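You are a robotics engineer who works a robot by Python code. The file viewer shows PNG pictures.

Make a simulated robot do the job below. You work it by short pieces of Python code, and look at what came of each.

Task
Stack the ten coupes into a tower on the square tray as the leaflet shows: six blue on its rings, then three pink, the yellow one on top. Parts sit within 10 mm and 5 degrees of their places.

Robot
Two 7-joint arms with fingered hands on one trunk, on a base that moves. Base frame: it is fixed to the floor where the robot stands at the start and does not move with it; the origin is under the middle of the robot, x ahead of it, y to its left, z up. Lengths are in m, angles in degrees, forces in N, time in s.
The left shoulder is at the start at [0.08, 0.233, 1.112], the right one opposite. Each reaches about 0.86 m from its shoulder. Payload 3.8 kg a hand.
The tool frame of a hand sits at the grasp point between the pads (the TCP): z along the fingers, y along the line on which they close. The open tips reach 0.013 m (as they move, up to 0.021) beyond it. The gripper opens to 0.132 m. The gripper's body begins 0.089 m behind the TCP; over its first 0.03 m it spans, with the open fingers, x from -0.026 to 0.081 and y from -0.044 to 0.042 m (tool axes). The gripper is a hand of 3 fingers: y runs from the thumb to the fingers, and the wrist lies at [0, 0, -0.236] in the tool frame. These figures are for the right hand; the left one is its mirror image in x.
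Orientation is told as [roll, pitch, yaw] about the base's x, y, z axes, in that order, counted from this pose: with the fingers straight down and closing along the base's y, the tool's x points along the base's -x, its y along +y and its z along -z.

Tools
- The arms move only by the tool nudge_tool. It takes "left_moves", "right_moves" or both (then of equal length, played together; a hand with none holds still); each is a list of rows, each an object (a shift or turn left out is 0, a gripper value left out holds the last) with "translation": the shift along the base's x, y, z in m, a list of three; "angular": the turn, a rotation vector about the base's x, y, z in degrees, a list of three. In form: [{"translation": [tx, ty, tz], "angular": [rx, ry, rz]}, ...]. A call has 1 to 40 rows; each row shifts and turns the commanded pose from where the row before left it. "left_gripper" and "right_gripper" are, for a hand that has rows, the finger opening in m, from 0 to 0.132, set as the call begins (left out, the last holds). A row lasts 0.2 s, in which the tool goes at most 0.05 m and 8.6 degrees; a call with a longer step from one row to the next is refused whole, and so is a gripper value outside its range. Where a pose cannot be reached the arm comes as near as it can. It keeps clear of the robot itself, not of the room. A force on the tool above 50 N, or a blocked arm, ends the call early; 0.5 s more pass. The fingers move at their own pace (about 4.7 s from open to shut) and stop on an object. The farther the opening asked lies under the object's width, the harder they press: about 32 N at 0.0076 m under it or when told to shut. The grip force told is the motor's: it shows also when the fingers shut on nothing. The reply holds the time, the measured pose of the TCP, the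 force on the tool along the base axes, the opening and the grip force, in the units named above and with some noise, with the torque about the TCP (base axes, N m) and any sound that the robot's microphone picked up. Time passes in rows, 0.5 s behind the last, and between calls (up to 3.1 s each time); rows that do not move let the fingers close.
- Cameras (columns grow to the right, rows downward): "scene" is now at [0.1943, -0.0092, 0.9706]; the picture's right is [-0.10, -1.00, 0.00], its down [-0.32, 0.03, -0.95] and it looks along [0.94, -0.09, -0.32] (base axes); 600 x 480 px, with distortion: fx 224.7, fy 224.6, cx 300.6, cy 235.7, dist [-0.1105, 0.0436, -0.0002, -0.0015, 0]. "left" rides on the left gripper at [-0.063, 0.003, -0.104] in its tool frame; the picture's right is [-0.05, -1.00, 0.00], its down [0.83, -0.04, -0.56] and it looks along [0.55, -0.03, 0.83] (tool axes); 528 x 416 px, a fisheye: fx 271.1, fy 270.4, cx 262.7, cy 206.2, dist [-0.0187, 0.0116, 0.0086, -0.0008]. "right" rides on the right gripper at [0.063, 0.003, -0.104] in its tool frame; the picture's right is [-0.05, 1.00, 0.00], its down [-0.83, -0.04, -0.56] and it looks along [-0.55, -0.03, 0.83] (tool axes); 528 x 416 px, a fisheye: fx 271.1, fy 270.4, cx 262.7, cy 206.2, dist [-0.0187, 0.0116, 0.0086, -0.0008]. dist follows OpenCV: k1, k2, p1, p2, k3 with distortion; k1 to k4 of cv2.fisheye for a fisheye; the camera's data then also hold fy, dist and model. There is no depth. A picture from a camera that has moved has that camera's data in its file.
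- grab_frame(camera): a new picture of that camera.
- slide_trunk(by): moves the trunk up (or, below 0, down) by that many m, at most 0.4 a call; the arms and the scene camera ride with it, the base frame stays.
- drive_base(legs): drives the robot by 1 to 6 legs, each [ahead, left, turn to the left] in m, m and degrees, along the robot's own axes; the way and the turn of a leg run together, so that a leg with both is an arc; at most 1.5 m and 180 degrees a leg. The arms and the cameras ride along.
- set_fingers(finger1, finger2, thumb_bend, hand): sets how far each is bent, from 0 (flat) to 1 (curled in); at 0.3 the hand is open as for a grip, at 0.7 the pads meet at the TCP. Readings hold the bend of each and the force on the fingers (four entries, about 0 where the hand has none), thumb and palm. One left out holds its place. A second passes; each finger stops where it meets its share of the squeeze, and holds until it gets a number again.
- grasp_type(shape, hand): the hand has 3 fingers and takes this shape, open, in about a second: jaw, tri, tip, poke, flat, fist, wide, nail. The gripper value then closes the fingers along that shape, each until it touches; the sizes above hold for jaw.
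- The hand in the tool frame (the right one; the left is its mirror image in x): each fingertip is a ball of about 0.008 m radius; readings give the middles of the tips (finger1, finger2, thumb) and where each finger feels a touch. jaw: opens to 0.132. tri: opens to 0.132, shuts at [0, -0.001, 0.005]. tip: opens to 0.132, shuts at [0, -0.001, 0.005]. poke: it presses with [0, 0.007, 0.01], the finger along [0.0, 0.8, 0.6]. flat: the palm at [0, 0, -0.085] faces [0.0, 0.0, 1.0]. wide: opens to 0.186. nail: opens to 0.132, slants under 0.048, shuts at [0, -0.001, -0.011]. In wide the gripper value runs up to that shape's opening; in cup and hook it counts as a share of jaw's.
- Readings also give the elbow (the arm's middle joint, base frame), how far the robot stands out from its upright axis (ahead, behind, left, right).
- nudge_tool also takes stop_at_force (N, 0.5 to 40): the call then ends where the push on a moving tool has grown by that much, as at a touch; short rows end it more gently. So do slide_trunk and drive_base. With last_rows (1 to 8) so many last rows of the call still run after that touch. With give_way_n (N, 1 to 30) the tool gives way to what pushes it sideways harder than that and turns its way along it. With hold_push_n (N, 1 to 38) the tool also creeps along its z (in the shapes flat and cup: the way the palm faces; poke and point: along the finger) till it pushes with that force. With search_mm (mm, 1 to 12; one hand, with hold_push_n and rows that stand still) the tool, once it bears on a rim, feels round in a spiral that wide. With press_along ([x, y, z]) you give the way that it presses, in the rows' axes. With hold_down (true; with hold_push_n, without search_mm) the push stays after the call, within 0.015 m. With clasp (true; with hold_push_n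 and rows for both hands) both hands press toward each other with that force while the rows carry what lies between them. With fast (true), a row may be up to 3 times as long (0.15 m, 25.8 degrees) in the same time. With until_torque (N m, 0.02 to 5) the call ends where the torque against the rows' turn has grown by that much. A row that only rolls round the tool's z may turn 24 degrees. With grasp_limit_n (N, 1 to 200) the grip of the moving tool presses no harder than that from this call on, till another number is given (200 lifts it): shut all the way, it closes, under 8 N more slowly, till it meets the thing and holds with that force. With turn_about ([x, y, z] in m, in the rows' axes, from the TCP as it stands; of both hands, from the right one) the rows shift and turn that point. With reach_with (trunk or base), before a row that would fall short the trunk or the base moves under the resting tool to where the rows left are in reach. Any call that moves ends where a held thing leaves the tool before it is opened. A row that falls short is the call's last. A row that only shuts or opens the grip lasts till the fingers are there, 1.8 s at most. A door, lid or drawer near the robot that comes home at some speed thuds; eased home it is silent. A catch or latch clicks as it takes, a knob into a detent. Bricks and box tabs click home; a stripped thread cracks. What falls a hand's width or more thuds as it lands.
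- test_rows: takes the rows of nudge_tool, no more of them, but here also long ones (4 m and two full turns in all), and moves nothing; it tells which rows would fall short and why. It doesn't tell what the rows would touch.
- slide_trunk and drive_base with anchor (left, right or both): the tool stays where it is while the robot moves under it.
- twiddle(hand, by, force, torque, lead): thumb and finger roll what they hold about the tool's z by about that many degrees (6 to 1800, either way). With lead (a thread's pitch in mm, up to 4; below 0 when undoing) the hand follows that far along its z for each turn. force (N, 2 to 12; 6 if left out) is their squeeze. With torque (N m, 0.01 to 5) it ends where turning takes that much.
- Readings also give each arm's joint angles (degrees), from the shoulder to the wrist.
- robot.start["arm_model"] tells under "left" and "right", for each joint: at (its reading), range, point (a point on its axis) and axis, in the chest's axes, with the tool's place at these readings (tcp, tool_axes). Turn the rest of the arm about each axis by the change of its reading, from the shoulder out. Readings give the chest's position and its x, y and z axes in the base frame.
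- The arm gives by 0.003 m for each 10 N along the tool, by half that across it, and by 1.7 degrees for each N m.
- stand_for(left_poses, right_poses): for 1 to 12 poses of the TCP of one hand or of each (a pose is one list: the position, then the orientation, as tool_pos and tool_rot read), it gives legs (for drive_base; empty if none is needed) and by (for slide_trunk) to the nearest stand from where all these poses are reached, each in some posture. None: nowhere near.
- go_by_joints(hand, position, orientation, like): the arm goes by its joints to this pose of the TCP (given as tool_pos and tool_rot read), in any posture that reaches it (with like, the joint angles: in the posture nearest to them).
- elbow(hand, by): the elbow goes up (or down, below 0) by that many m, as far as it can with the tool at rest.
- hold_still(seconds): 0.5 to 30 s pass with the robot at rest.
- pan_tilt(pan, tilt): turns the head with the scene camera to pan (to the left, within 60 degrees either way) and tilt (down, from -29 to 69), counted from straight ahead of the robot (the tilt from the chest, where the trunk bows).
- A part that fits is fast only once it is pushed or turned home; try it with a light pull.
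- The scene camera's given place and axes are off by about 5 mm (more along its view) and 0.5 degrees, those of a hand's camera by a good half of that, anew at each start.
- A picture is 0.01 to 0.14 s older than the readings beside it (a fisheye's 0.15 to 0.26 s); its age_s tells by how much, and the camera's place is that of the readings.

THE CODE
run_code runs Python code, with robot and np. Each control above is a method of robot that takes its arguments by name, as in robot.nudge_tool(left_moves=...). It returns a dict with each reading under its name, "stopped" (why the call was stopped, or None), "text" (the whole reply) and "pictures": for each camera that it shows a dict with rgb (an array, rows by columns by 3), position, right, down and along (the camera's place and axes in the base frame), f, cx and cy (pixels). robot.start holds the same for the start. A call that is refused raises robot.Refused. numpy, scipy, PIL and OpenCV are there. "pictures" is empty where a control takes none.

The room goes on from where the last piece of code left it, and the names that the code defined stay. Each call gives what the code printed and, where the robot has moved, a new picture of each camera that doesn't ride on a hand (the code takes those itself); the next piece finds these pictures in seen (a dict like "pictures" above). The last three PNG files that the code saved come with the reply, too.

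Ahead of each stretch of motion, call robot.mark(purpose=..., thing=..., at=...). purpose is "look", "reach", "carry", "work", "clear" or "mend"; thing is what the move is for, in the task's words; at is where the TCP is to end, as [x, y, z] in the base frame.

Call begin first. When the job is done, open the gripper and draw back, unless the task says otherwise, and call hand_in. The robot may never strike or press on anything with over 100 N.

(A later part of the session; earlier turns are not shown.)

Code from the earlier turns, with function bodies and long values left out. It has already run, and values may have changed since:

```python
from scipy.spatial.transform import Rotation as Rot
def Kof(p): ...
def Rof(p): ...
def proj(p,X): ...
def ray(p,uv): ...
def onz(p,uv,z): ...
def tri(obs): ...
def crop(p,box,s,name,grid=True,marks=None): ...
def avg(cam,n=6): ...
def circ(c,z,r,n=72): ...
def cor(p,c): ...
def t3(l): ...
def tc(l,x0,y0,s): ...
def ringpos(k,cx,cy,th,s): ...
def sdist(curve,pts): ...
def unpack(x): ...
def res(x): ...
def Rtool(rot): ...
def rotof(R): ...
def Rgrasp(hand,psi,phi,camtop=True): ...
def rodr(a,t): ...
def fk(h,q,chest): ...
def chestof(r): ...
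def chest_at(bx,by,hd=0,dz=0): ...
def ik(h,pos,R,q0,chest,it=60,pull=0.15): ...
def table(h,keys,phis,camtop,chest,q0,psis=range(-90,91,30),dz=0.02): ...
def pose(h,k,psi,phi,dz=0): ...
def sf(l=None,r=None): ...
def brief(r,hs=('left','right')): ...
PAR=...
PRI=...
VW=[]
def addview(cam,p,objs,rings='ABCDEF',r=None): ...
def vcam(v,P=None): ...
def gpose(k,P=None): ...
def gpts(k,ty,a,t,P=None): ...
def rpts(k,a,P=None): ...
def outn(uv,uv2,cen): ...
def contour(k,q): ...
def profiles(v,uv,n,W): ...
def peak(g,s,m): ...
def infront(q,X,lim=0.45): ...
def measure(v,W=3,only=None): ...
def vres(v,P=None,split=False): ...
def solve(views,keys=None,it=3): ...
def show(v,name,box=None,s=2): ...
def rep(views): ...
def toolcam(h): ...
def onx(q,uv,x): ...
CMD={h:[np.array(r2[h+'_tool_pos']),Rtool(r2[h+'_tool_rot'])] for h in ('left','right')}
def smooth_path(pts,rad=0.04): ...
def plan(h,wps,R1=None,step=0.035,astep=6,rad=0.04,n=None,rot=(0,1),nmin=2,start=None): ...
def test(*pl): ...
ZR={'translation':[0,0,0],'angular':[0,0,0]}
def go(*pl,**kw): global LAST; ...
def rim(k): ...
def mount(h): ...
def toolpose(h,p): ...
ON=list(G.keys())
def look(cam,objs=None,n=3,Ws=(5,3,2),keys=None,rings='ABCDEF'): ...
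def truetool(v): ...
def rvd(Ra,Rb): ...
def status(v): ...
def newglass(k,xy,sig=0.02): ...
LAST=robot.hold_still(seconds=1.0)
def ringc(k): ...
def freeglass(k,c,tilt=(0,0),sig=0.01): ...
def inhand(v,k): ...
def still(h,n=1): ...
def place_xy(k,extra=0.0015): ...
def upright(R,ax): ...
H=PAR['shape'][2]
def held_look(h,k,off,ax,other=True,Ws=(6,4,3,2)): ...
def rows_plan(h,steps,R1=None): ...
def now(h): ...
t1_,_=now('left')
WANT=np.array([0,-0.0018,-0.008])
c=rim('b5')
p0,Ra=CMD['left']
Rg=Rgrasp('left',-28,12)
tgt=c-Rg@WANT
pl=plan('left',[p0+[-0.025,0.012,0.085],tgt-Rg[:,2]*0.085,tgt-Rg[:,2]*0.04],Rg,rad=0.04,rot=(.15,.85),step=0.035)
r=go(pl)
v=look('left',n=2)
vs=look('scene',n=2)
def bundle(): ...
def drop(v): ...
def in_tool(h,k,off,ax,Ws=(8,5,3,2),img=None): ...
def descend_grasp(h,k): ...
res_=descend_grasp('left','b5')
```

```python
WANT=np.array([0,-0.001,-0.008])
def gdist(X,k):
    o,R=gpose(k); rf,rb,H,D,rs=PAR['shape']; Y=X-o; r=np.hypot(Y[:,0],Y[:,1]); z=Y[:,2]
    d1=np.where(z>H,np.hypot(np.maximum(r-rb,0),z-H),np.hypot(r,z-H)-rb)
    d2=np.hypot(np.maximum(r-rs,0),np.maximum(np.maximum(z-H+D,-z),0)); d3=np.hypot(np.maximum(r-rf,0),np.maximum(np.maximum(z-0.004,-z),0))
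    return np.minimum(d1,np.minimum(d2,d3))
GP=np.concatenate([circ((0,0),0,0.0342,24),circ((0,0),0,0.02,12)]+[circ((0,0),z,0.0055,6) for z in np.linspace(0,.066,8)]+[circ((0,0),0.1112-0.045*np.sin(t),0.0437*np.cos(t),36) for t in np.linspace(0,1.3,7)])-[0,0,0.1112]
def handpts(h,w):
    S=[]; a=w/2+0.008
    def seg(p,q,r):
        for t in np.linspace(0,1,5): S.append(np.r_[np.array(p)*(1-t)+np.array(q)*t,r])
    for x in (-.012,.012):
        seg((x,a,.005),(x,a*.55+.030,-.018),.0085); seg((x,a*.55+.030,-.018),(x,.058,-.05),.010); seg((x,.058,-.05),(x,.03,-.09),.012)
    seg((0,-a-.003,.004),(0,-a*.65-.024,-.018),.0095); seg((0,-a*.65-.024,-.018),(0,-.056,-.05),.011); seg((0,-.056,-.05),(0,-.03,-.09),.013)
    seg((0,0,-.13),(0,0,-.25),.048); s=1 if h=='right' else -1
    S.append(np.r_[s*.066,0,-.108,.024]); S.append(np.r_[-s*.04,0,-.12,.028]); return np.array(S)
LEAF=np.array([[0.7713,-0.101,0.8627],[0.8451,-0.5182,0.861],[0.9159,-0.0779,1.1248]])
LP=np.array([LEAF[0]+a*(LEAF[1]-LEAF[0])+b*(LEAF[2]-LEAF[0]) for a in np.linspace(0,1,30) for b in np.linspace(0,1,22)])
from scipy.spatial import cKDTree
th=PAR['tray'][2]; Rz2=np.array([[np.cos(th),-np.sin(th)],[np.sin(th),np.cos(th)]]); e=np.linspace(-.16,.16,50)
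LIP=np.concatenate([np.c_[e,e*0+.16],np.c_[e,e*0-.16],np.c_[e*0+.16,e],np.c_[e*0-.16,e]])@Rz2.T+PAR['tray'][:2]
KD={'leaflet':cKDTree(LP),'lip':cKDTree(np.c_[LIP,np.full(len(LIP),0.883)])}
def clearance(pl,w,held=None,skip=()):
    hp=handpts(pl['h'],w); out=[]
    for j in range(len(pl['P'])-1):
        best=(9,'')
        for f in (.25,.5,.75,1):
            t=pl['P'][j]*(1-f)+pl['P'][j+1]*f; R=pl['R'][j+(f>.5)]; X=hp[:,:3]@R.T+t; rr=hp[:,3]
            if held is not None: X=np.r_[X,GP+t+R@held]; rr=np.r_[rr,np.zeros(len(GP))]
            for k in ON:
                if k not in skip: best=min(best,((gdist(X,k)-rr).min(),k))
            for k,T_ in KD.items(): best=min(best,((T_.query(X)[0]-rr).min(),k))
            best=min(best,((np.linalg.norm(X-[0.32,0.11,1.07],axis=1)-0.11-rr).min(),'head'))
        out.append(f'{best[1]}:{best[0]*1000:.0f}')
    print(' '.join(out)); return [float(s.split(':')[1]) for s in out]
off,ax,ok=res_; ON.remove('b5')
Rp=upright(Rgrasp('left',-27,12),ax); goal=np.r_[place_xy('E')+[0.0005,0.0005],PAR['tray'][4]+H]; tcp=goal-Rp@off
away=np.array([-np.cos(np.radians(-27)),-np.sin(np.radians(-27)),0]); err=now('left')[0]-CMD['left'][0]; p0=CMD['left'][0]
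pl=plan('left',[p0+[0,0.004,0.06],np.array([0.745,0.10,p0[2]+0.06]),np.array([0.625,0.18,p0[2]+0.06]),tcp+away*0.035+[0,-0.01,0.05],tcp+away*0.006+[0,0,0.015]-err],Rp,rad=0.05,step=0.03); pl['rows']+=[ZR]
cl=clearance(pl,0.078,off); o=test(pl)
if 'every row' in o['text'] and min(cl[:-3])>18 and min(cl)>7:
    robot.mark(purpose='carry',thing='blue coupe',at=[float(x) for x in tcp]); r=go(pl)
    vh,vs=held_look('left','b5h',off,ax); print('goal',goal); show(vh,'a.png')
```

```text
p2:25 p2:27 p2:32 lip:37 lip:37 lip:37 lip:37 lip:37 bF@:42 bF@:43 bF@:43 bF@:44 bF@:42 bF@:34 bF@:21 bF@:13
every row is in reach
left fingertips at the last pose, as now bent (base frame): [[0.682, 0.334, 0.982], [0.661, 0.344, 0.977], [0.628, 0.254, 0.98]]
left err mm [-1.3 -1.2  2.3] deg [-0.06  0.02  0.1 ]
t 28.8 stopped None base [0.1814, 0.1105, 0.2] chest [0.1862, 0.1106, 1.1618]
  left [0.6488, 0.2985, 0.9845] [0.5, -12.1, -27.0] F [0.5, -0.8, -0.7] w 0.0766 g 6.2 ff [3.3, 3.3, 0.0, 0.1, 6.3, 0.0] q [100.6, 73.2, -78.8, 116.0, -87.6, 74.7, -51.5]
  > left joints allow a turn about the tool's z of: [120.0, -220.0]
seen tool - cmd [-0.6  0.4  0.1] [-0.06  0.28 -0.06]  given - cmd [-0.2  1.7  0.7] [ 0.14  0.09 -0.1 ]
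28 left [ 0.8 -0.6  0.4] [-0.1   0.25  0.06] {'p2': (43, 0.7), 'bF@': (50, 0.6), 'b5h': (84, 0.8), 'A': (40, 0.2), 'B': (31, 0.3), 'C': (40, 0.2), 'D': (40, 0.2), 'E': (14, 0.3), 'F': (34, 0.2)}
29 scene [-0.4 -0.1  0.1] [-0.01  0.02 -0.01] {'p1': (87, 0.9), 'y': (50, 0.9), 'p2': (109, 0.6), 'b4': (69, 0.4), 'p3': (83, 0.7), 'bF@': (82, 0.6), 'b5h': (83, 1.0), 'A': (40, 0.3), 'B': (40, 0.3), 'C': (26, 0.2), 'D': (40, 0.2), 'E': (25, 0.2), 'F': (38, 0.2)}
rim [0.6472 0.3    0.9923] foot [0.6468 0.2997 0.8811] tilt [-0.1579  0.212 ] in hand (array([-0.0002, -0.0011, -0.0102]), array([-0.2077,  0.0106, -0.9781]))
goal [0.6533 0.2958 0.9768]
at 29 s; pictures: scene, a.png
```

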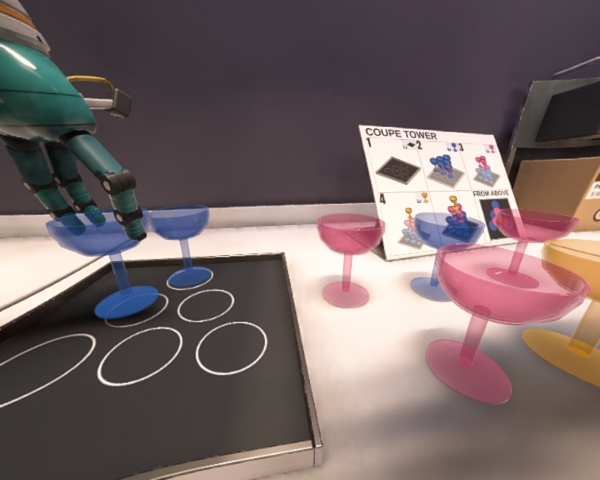

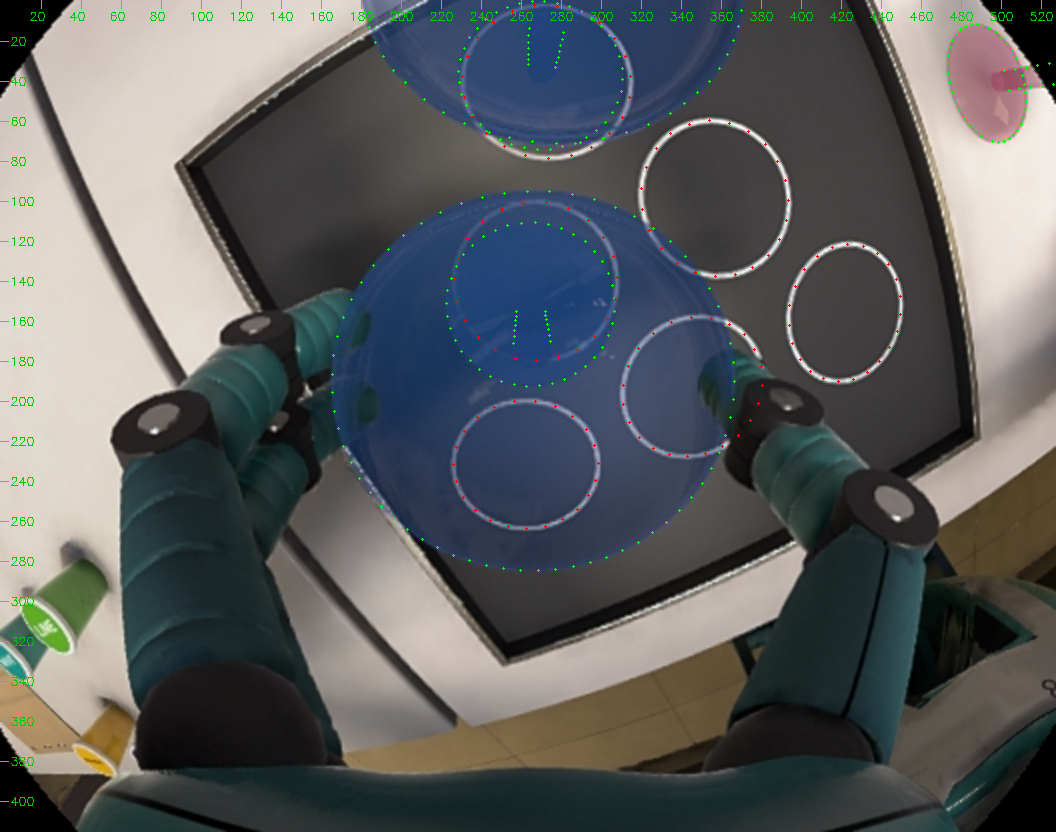

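```python
def set_down(h,k,goal,newk,width=0.106):
    o,Rk=gpose(k); cur=0.5*(o+rim(k)); d=np.r_[goal[:2]-cur[:2],0]; dz=goal[2]-rim(k)[2]; Z=np.array([0,0,1.]); a=dz+0.004
    steps=[d*.45+Z*a*.3,d*.45+Z*a*.35,d*.1+Z*a*.35,-Z*.002,-Z*.0015,-Z*.001,-Z*.001,-Z*.001,-Z*.001]
    t0_,R=now(h); e0=t0_-CMD[h][0]; r=go(rows_plan(h,steps),stop_at_force=2.0); t1_,_=now(h)
    print('moved',np.round((t1_-t0_)*1000,1),'expected',np.round((d+Z*dz)*1000,1))
    if r['stopped']: CMD[h][0]=t1_-e0*[1,1,0]
    if abs((t1_-t0_)[2]-dz)>0.0025 or not r['stopped']: print('NOT RELEASED'); return False
    robot.mark(purpose='clear',thing={'b':'blue','p':'pink','y':'yellow'}[k[0]]+' coupe',at=[float(x) for x in t1_+[0,0,0.06]])
    r=go(still(h),**{h+'_gripper':width})
    newglass(newk,goal[:2]); ON.append(newk)
    v=look(h,n=2,keys=['g_'+newk]); vs=look('scene',n=2); status(v); rep([vs]); print('from goal',np.round((PAR['g_'+newk]-goal[:2])*1000,1)); show(v,'a.png'); return True
for v in (vh,vs):
    v['objs'].remove('b5h'); v['E'].pop('b5h',None)
set_down('left','b5h',goal,'bE@')
```

```text
left err mm [ 0.9 -1.1  5.7] deg [ 0.03 -0.02  0.13]
t 31.0 stopped stopped in row 8 (left hand): the force on the tool changed by as much as was asked; the commanded pose now lies on the row's line, as far along as the tool got base [0.1814, 0.1105, 0.2] chest [0.1862, 0.1106, 1.1617]
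  left [0.6572, 0.2945, 0.9688] [0.6, -12.1, -27.0] F [-0.2, -0.4, 1.7] w 0.0766 g 5.4 ff [3.1, 3.2, 0.1, 0.1, 6.3, 0.0] q [99.2, 71.3, -79.4, 114.6, -89.5, 73.6, -51.2]
  > left joints allow a turn about the tool's z of: [120.0, -220.0]
  > stopped in row 8 (left hand): the force on the tool changed by as much as was asked; the commanded pose now lies on the row's line, as far along as the tool got
moved [  6.4  -6.4 -14.2] expected [  6.2  -4.1 -15.5]
left err mm [ 0.8  1.3 -0. ] deg [-0.06  0.02  0.1 ]
t 32.4 stopped None base [0.1814, 0.1105, 0.2] chest [0.1863, 0.1106, 1.1618]
  left [0.6573, 0.2946, 0.9687] [0.5, -12.1, -27.0] F [-0.5, -0.4, 1.0] w 0.1052 g 0.0 ff [0.0, 0.1, 0.0, 0.0, 0.0, 0.0] q [99.2, 71.3, -79.4, 114.6, -89.5, 73.6, -51.2]
  > left joints allow a turn about the tool's z of: [120.0, -220.0]
seen tool - cmd [ 0.   2.  -1.9] [-0.16  0.19 -0.03]  given - cmd [-0.1  1.7 -0.2] [-0.03  0.09  0.06]
30 left [-0.6 -0.7  1.6] [-0.04  0.11  0.14] {'p2': (35, 0.8), 'bF@': (56, 0.5), 'bE@': (93, 1.2), 'A': (31, 0.3), 'B': (32, 0.4), 'C': (40, 0.5), 'D': (40, 0.3), 'E': (21, 0.3), 'F': (36, 0.5)}
31 scene [-0.5 -0.   0.1] [-0.01  0.04 -0.02] {'p1': (86, 0.8), 'y': (46, 0.9), 'p2': (109, 0.6), 'b4': (68, 0.4), 'p3': (78, 0.6), 'bF@': (76, 0.6), 'bE@': (64, 1.0), 'A': (40, 0.4), 'B': (40, 0.3), 'C': (26, 0.4), 'D': (40, 0.2), 'E': (37, 0.3), 'F': (38, 0.2)}
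from goal [ 0.8 -0.6]
at 32 s; pictures: scene, a.png
```

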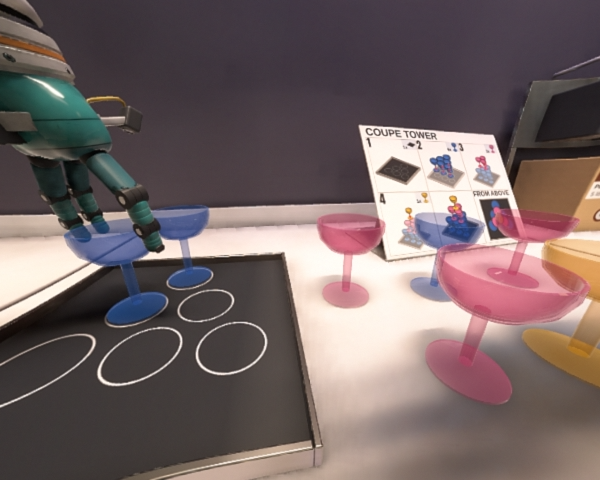

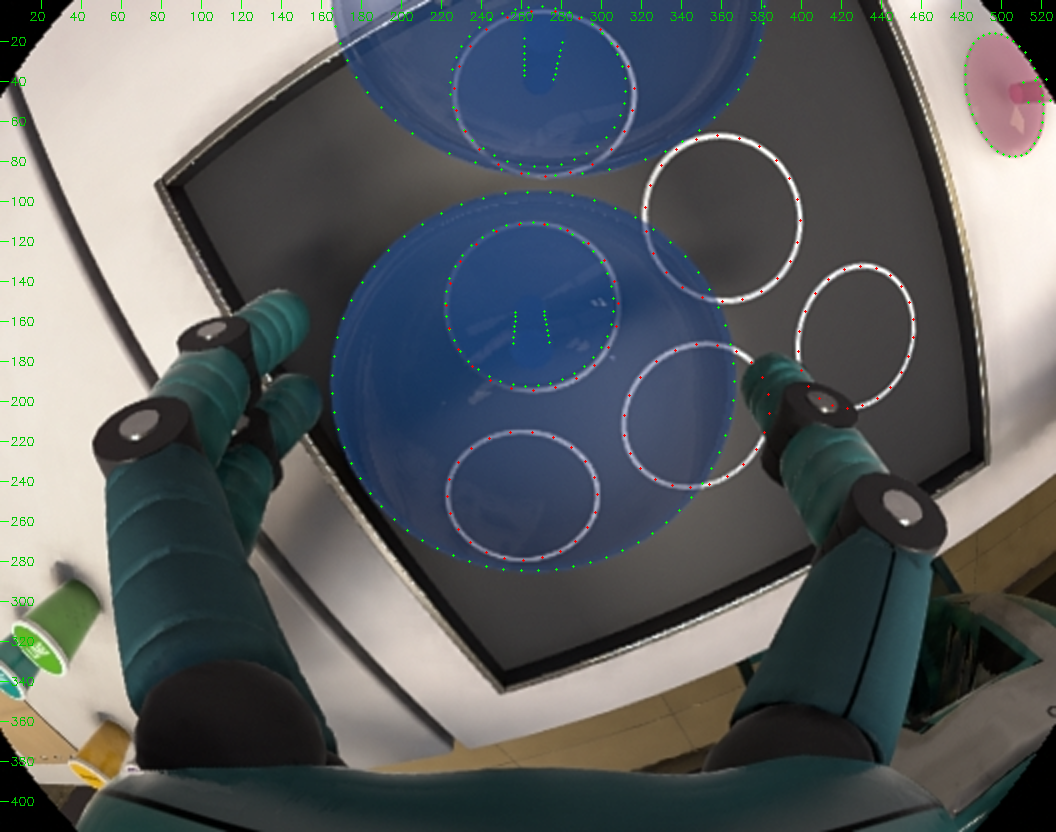

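```python
PAR['zt']=np.r_[PAR['zt'][0],0.0,0.0]; PRI['zt']=(np.array([0.86,0,0]),np.array([.02,.002,.002]))
def level(c,P=None):
    P=P or PAR; return P['tray'][4]+P['zt'][1]+(P['shape'][2]+P['zt'][2])*{'b':0,'p':1,'y':2}[c]
def gpose(k,P=None):
    P=P or PAR; g=P['g_'+k]
    if len(g)==2: return np.r_[g,P['zt'][0] if '@' not in k else level(k[0],P)],np.eye(3)
    R=Rot.from_rotvec([g[3],g[4],0]).as_matrix()
    return g[:3]-R[:,2]*P['shape'][2],R
bundle(); H=PAR['shape'][2]
p0=CMD['left'][0]
Rg=Rgrasp('right',30,0,False); tgt=rim('b4')-Rg@WANT
pl=plan('left',[p0+[-0.005,0.003,0.09],np.array([0.53,0.61,1.10])],Rgrasp('left',15,8),rad=0.05,rot=(.25,1),step=0.038)
pr=plan('right',[tgt+[0,0,0.13],tgt+[0,0,0.04]],Rg,rad=0.07,rot=(0,.8),n=len(pl['rows'])); pr['rows']+=[ZR]
c1=clearance(pl,0.106,skip=['bE@']); c2=clearance(pr,0.13); o=test(pl) ; o2=test(pr)
if 'every row' in o['text'] and 'every row' in o2['text'] and min(c1+c2)>10:
    robot.mark(purpose='reach',thing='blue coupe',at=[float(x) for x in tgt]); r=go(pl,pr,right_gripper=0.106)
    v=look('right',n=2); vs=look('scene',n=2); vl=look('left',n=2); bundle(); status(v); rep([vs,vl]); print(rim('b4'),[np.round((PAR[f'g_b{k}@']-ringc(k))*1000,1) for k in 'FE'])
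    show(v,'a.png'); show(vl,'b.png')
```

```text
shape [0.0341 0.0438 0.1112 0.0455 0.0054] tray [0.6291 0.2485 0.0484 0.0896 0.8655 0.0352] zt [0.8599 0.0008 0.    ] 
cams [-0.0003  0.0014 -0.0003 -0.0049 -0.0028  0.0036] [ 0.005   0.0001  0.0042  0.0046 -0.0003 -0.0009] [ 0.0002  0.0017  0.0116 -0.0044  0.0007  0.0044]
bF@:44 bF@:45 bF@:59 bF@:89 bF@:110 bF@:127 bF@:148 bF@:173 lip:187 lip:196 lip:211 lip:228 lip:241
head:41 head:49 head:64 head:84 head:106 head:129 b4:126 b4:117 b4:101 b4:79 b4:55 b4:39 b4:32
every row is in reach
left fingertips at the last pose, as now bent (base frame): [[0.526, 0.674, 1.095], [0.503, 0.668, 1.093], [0.546, 0.552, 1.096]]
every row is in reach
right fingertips at the last pose, as now bent (base frame): [[0.62, -0.071, 0.998], [0.641, -0.059, 0.998], [0.705, -0.194, 0.998]]
left err mm [-1.1  1.   1. ] deg [-0.31  0.02 -0.24]
right err mm [ 0.8  2.6 -0.3] deg [0.09 0.05 0.2 ]
t 35.6 stopped None base [0.1814, 0.1105, 0.2] chest [0.1854, 0.1118, 1.1634]
  left [0.5289, 0.611, 1.101] [-0.3, -7.9, 14.8] F [-0.2, -0.1, 0.1] w 0.1049 g 0.1 ff [0.0, 0.0, 0.0, 0.0, 0.0, 0.0] q [99.3, 119.7, -73.2, 109.9, -71.7, 91.6, -60.6]
  right [0.6677, -0.1279, 1.0028] [0.1, 0.0, 30.2] F [-0.9, 0.2, 0.1] w 0.1026 g 0.1 ff [0.0, 0.0, 0.0, 0.0, 0.0, 0.0] q [92.4, 69.3, -65.2, 100.5, 97.2, -94.3, -67.6]
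  > left joints allow a turn about the tool's z of: [110.0, -230.0]
  > right joints allow a turn about the tool's z of: [240.0, -100.0]
shape [0.0342 0.0438 0.1112 0.0455 0.0055] tray [0.6294 0.2486 0.0487 0.0896 0.8658 0.0352] zt [0.8602 0.0008 0.    ] 
cams [-0.0004  0.0012 -0.0006 -0.0049 -0.0028  0.0034] [ 0.0052 -0.0001  0.0043  0.0036 -0.     -0.0011] [ 0.0001  0.0013  0.0119 -0.0044  0.0004  0.0043]
seen tool - cmd [ 0.1  0.7 -1.7] [-0.   -0.09  0.1 ]  given - cmd [ 1.4  0.2 -0.6] [-0.08  0.    0.08]
32 right [ 1.  -1.6  0.4] [-0.12  0.03 -0.  ] {'p1': (48, 1.0), 'p2': (33, 1.2), 'b4': (88, 0.4), 'p3': (54, 0.8), 'bF@': (21, 0.5), 'bE@': (62, 0.6), 'A': (40, 0.3), 'B': (31, 0.4), 'C': (15, 0.3), 'D': (10, 0.5), 'E': (26, 0.3)}
33 scene [-0.1 -0.   0. ] [ 0.01 -0.   -0.01] {'p1': (80, 0.7), 'y': (42, 0.6), 'p2': (110, 0.6), 'b4': (57, 0.5), 'p3': (82, 0.5), 'bF@': (87, 0.6), 'bE@': (87, 0.6), 'A': (40, 0.4), 'B': (40, 0.3), 'C': (26, 0.2), 'D': (40, 0.2), 'E': (37, 0.3), 'F': (38, 0.3)}
34 left [-0.  -0.1 -0.1] [-0.02  0.06  0.02] {'bF@': (36, 0.9), 'bE@': (67, 0.6), 'A': (40, 0.2), 'B': (40, 0.2), 'C': (40, 0.1), 'D': (33, 0.2), 'E': (37, 0.3), 'F': (38, 0.2), 'p1': (8, 1.0)}
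[ 0.6678 -0.1313  0.9714] [array([3.3, 1.1]), array([1.6, 0.5])]
at 36 s; pictures: scene, a.png, b.png
```

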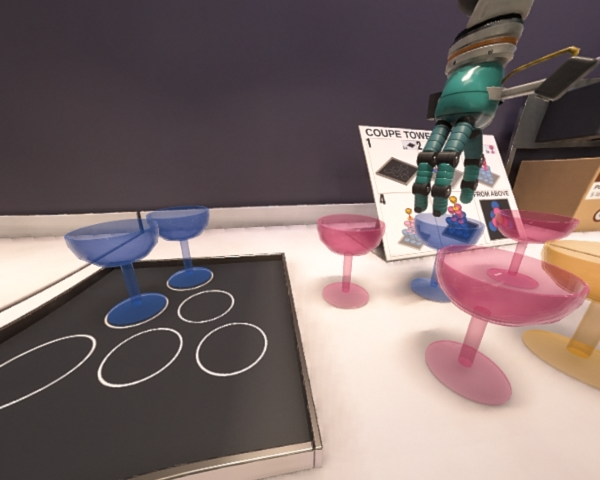

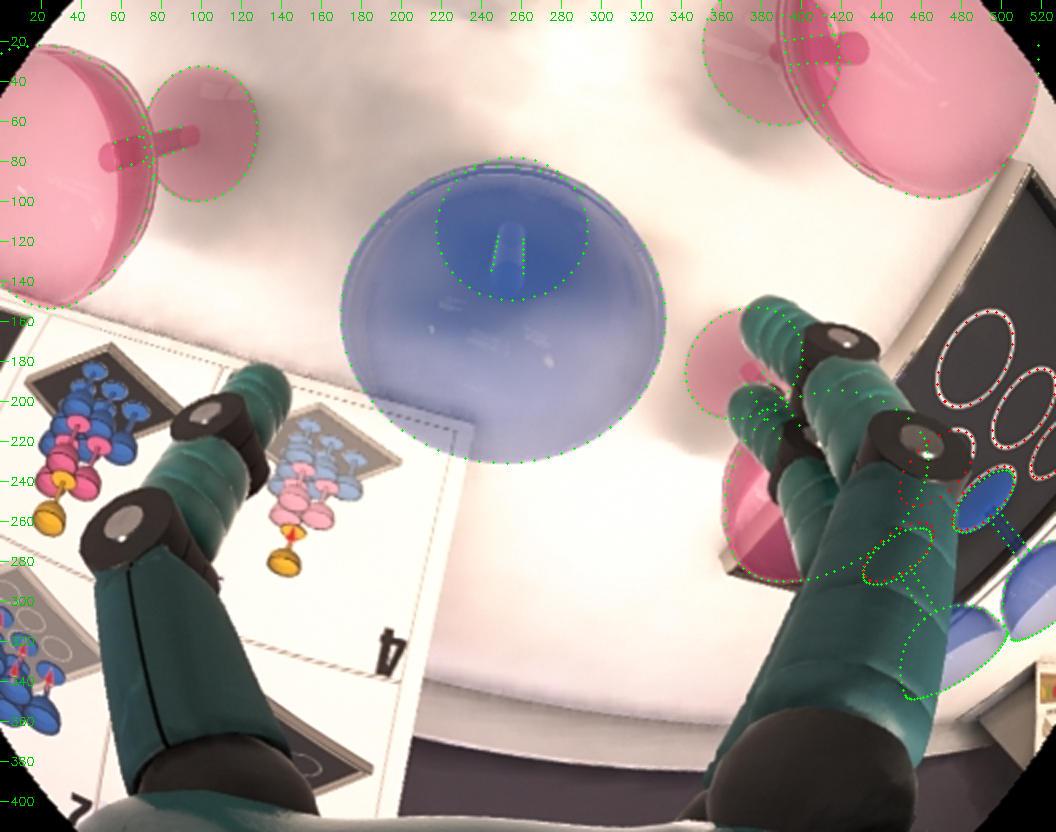

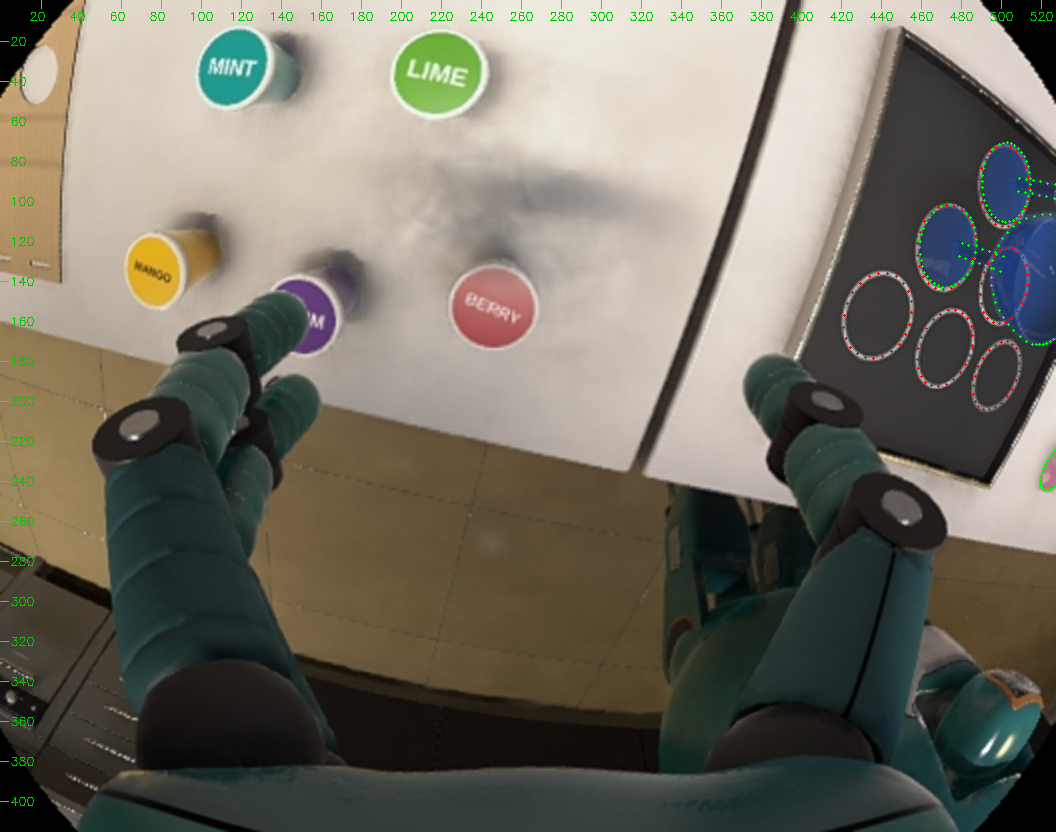

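```python
print(LAST['right_fingertips'])
res_=descend_grasp('right','b4')
```

```text
[[0.0128, 0.0598, 0.0053], [-0.0119, 0.0596, 0.0056], [-0.0005, -0.0622, 0.005]]
in tool [ 0.3 -1.6 29.9] tilt [-0.09 -0.04] n 92 res 0.46
right err mm [-0.7  2.5 -0.7] deg [0.04 0.14 0.2 ]
t 36.6 stopped None base [0.1814, 0.1105, 0.2] chest [0.1856, 0.1118, 1.1631]
  right [0.6657, -0.1285, 0.9639] [0.1, 0.1, 30.2] F [0.8, 0.3, 0.3] w 0.1026 g 0.0 ff [0.0, 0.0, 0.0, 0.0, 0.0, 0.0] q [89.6, 69.0, -67.7, 101.7, 94.7, -90.0, -67.2]
  > right joints allow a turn about the tool's z of: [240.0, -100.0]
in tool [-0.1 -1.6 -3.5] tilt [ 0.02 -0.03] n 89 res 0.46
right err mm [-0.   2.7  0.9] deg [0.09 0.05 0.2 ]
t 38.5 stopped None base [0.1814, 0.1105, 0.2] chest [0.1855, 0.1118, 1.1631]
  right [0.6664, -0.1283, 0.9655] [0.1, 0.0, 30.2] F [0.5, -0.5, -1.0] w 0.0765 g 5.9 ff [3.3, 3.1, 0.1, 0.1, 6.2, 0.0] q [89.6, 69.0, -67.7, 101.7, 94.7, -90.0, -67.2]
  > right joints allow a turn about the tool's z of: [240.0, -100.0]
[[0.012, 0.0448, 0.0053], [-0.0117, 0.0447, 0.0049], [-0.0002, -0.0505, 0.004]] [[0.011, 0.0391, 0.0047], [-0.0101, 0.0391, 0.0047], [0.0005, -0.0435, -0.0039]]
in tool [ 0.  -0.3 -7.9] tilt [-0.02  0.07] n 80 res 0.49
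at 39 s; pictures: scene, a.png
```

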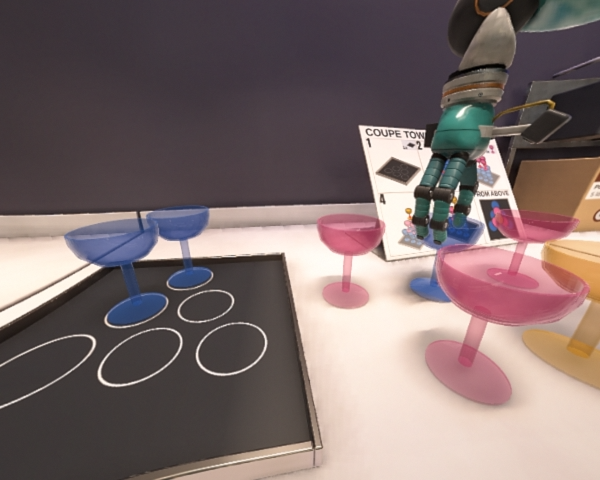

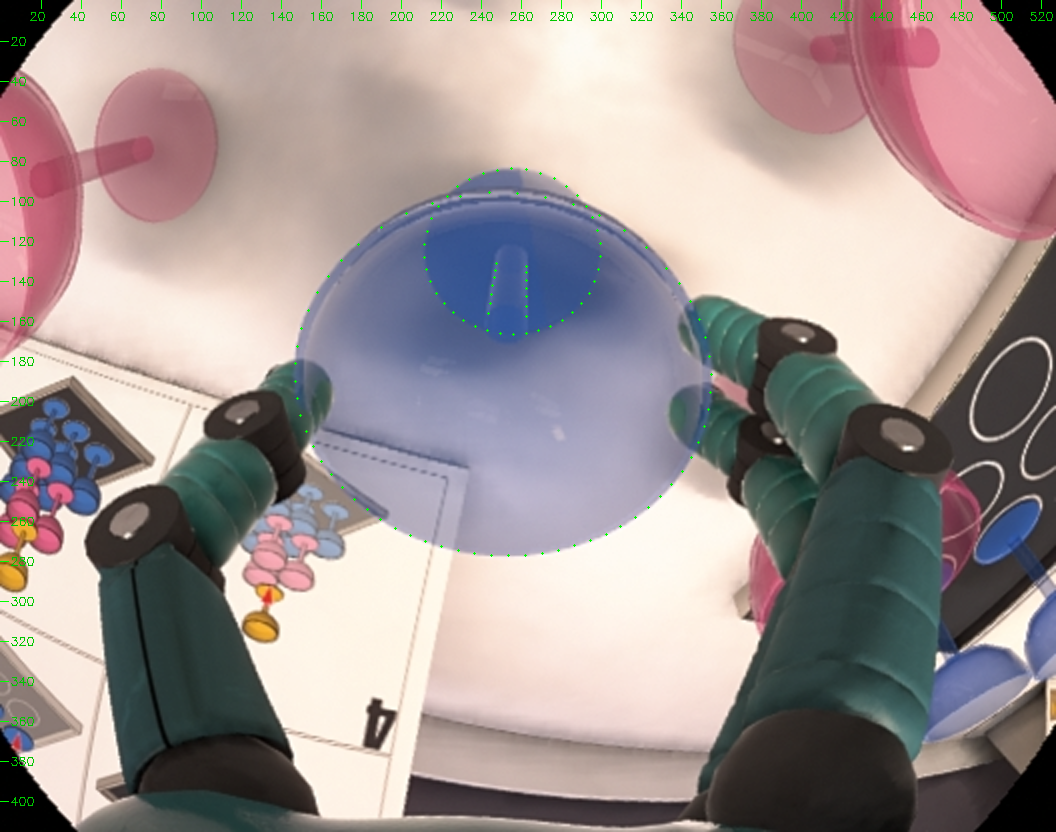

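```python
COL={'b':'blue coupe','p':'pink coupe','y':'yellow coupe'}
def u2(a): return np.array([np.cos(np.radians(a)),np.sin(np.radians(a)),0])
def gaps(xy,c): return {k:round(float(np.linalg.norm(PAR['g_'+k]-xy[:2])-2*PAR['shape'][1])*1000,1) for k in ON if '@' in k and k[0]==c and np.linalg.norm(PAR['g_'+k]-xy[:2])<0.12}
def after_carry(h,k,off,ax):
    global vh,vs
    vh,vs=held_look(h,k,off,ax); print('goal',goal); show(vh,'a.png'); show(vs,'b.png',box=(0,60,330,420),s=3)
    for v in (vh,vs): v['objs'].remove(k); v['E'].pop(k,None)
off,ax,ok=res_; ON.remove('b4'); h='right'
Rp=upright(Rgrasp(h,63,0,False),ax); goal=np.r_[ringc('D')+[0.0008,-0.0012],level('b')+H]; tcp=goal-Rp@off; print(gaps(goal,'b'))
away=-u2(63); err=now(h)[0]-CMD[h][0]; p0=CMD[h][0]
pl=plan(h,[p0+[0,0,0.145],tcp+away*0.05+[0,0,0.14],tcp+away*0.007+[0,0,0.015]-err],Rp,rad=[0.06,0.06],step=0.036,rot=(.1,.8)); pl['rows']+=[ZR]
cl=clearance(pl,0.078,off); o=test(pl)
if 'every row' in o['text'] and min(cl[:-4])>18 and min(cl)>7:
    robot.mark(purpose='carry',thing='blue coupe',at=[float(x) for x in tcp]); r=go(pl)
    after_carry(h,'b4h',off,ax)
```

```text
{'bF@': 5.4, 'bE@': 3.7}
p2:38 p2:43 p2:53 p2:61 p2:49 p2:36 p2:35 p2:35 p2:35 p2:35 p2:35 p2:41 bF@:56 bE@:46 bE@:38 bE@:21 bE@:14
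every row is in reach
right fingertips at the last pose, as now bent (base frame): [[0.608, 0.207, 0.979], [0.619, 0.229, 0.979], [0.698, 0.175, 0.98]]
right err mm [-0.   1.4 -0.7] deg [ 0.21  0.26 -0.3 ]
t 42.4 stopped None base [0.1814, 0.1105, 0.2] chest [0.1851, 0.1113, 1.1611]
  right [0.6536, 0.197, 0.9843] [0.4, 0.0, 62.7] F [0.4, -0.8, -2.0] w 0.0765 g 5.9 ff [3.3, 3.3, 0.1, 0.1, 6.4, 0.0] q [109.4, 21.3, -74.6, 73.2, 96.6, -90.8, -77.6]
  > right joints allow a turn about the tool's z of: [250.0, -90.0]
seen tool - cmd [ 0.5  1.4 -0.2] [ 0.28  0.16 -0.24]  given - cmd [ 0.1 -0.6 -0.7] [ 0.14  0.25 -0.27]
38 right [0.7 1.5 0.7] [-0.16  0.01 -0.02] {'bF@': (62, 0.5), 'bE@': (60, 0.7), 'b4h': (66, 0.8), 'A': (32, 0.4), 'B': (32, 0.5), 'D': (18, 0.2), 'E': (29, 0.3), 'F': (34, 0.3)}
39 scene [-0.2 -0.1  0.1] [-0.02  0.02 -0.  ] {'p1': (90, 0.6), 'y': (43, 0.7), 'p2': (108, 0.5), 'p3': (72, 0.5), 'bF@': (65, 0.5), 'bE@': (73, 0.4), 'b4h': (78, 1.0), 'A': (40, 0.4), 'B': (40, 0.2), 'C': (26, 0.1), 'D': (24, 0.2), 'E': (37, 0.3), 'F': (29, 0.3)}
rim [0.6542 0.1966 0.9923] foot [0.6546 0.197  0.8811] tilt [ 0.2034 -0.1812] in hand (array([ 0.0003, -0.0003, -0.0076]), array([ 0.0028,  0.0072, -1.    ]))
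goal [0.6582 0.2039 0.9778]
at 42 s; pictures: scene, a.png, b.png
```

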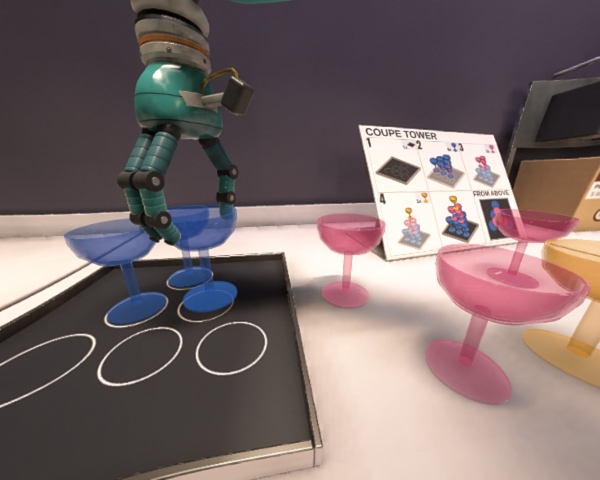

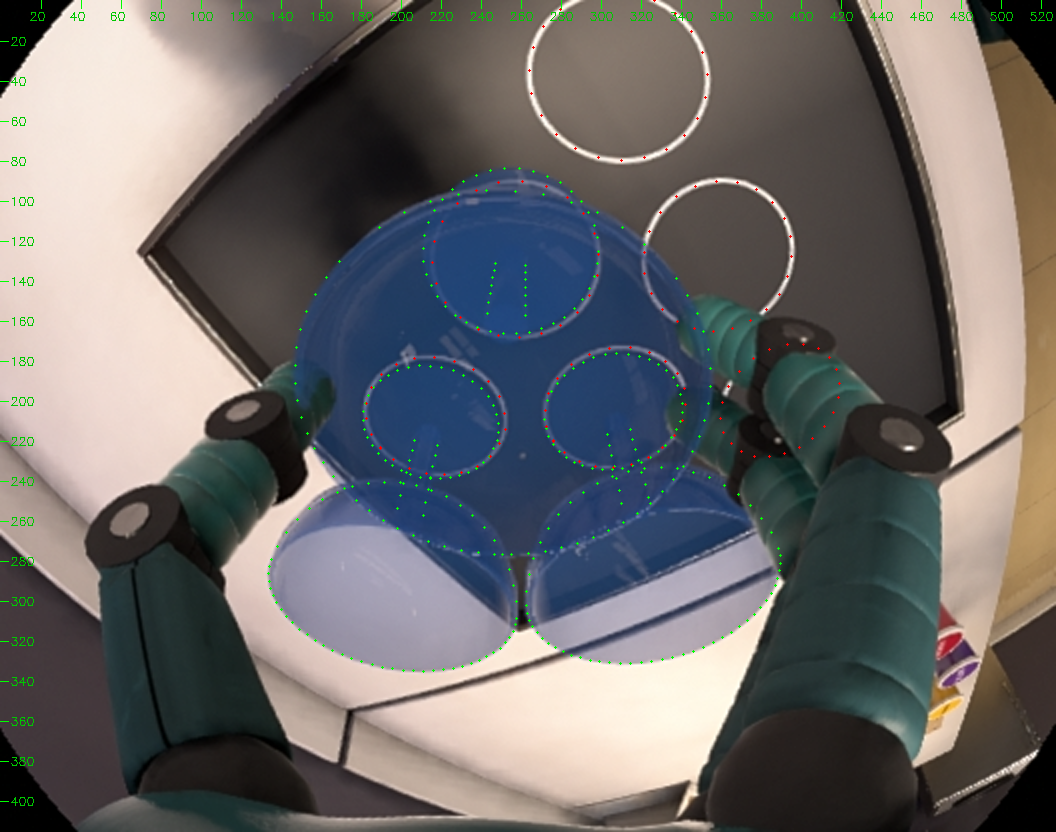

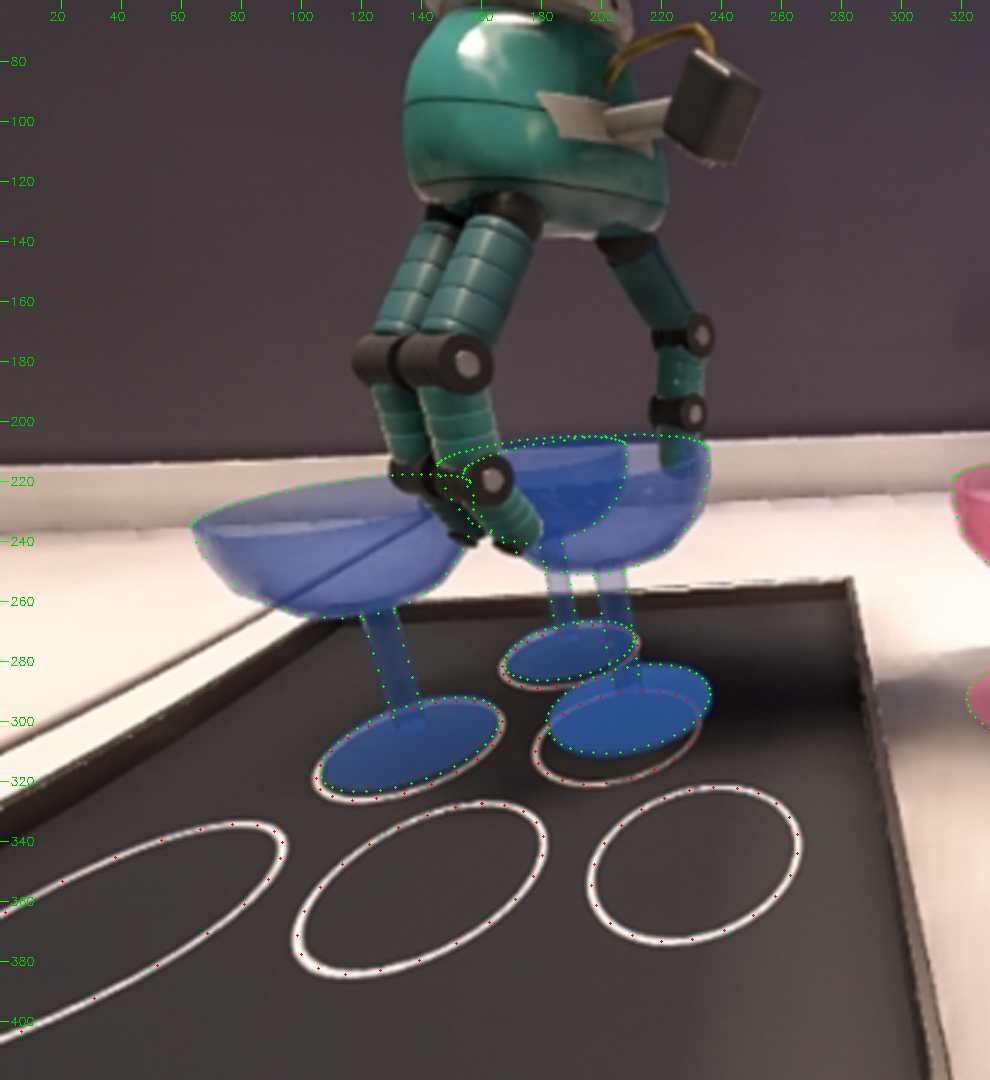

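```python
def finish(h,k,newk,width=0.104):
    global vh,vs
    drop(vh);drop(vs); after_carry(h,k,off,ax)
    return set_down(h,k,goal,newk,width)
finish('right','b4h','bD@')
print({k:np.round((PAR[f'g_b{k}@']-ringc(k))*1000,1) for k in 'FED'})
```

```text
seen tool - cmd [ 0.5  1.4 -0.2] [ 0.28  0.17 -0.24]  given - cmd [ 0.1 -0.6 -0.7] [ 0.14  0.25 -0.27]
40 right [0.7 1.5 0.7] [-0.16  0.02 -0.02] {'bF@': (63, 0.6), 'bE@': (58, 0.6), 'b4h': (70, 0.7), 'A': (32, 0.4), 'B': (32, 0.5), 'D': (19, 0.2), 'E': (29, 0.3), 'F': (35, 0.3)}
41 scene [-0.2 -0.1  0. ] [-0.02  0.02 -0.  ] {'p1': (91, 0.6), 'y': (45, 0.7), 'p2': (107, 0.5), 'p3': (75, 0.5), 'bF@': (64, 0.5), 'bE@': (77, 0.5), 'b4h': (79, 0.9), 'A': (40, 0.4), 'B': (40, 0.2), 'C': (26, 0.1), 'D': (24, 0.2), 'E': (37, 0.3), 'F': (29, 0.3)}
rim [0.6542 0.1966 0.9923] foot [0.6545 0.197  0.8811] tilt [ 0.1883 -0.1547] in hand (array([ 0.0003, -0.0003, -0.0076]), array([ 0.0023,  0.007 , -1.    ]))
goal [0.6582 0.2039 0.9778]
right err mm [-0.9  2.   3.7] deg [ 0.07  0.22 -0.2 ]
t 44.3 stopped stopped in row 7 (right hand): the force on the tool changed by as much as was asked; the commanded pose now lies on the row's line, as far along as the tool got base [0.1814, 0.1104, 0.2] chest [0.1852, 0.1113, 1.1611]
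  right [0.6566, 0.2047, 0.9706] [0.3, 0.1, 62.8] F [0.0, -0.4, 0.4] w 0.0765 g 6.0 ff [3.4, 3.4, 0.0, 0.0, 6.6, 0.1] q [108.5, 19.1, -75.2, 70.7, 95.4, -89.9, -78.6]
  > right joints allow a turn about the tool's z of: [250.0, -90.0]
  > stopped in row 7 (right hand): the force on the tool changed by as much as was asked; the commanded pose now lies on the row's line, as far along as the tool got
moved [  3.7   8.5 -14.3] expected [  3.8   7.1 -14.5]
right err mm [-0.7  0.6  0.6] deg [ 0.03  0.13 -0.2 ]
t 45.7 stopped None base [0.1814, 0.1105, 0.2] chest [0.1852, 0.1114, 1.1611]
  right [0.6566, 0.2048, 0.9706] [0.2, 0.1, 62.8] F [-0.9, 0.3, -0.1] w 0.1021 g 0.0 ff [0.0, 0.0, 0.0, 0.1, 0.0, 0.1] q [108.5, 19.1, -75.2, 70.7, 95.4, -89.9, -78.6]
  > right joints allow a turn about the tool's z of: [250.0, -90.0]
seen tool - cmd [ 0.3  1.  -0.4] [ 0.05  0.05 -0.12]  given - cmd [ 0.2 -0.4  0. ] [-0.01  0.14 -0.11]
42 right [0.7 0.7 1. ] [-0.09 -0.04 -0.03] {'bF@': (69, 1.0), 'bE@': (66, 1.0), 'bD@': (79, 1.3), 'A': (27, 0.7), 'B': (34, 0.4), 'D': (23, 0.4), 'E': (33, 0.1), 'F': (34, 0.3)}
43 scene [-0.2 -0.2  0. ] [-0.03  0.02 -0.01] {'p1': (89, 0.7), 'y': (43, 0.6), 'p2': (111, 0.6), 'p3': (77, 0.6), 'bF@': (74, 0.7), 'bE@': (64, 0.4), 'bD@': (72, 0.5), 'A': (40, 0.4), 'B': (40, 0.3), 'C': (26, 0.1), 'D': (38, 0.3), 'E': (37, 0.2), 'F': (32, 0.2)}
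from goal [-0.5  0.8]
{'F': array([3.3, 1.1]), 'E': array([1.6, 0.5]), 'D': array([ 0.3, -0.4])}
at 46 s; pictures: scene, b.png, a.png
```

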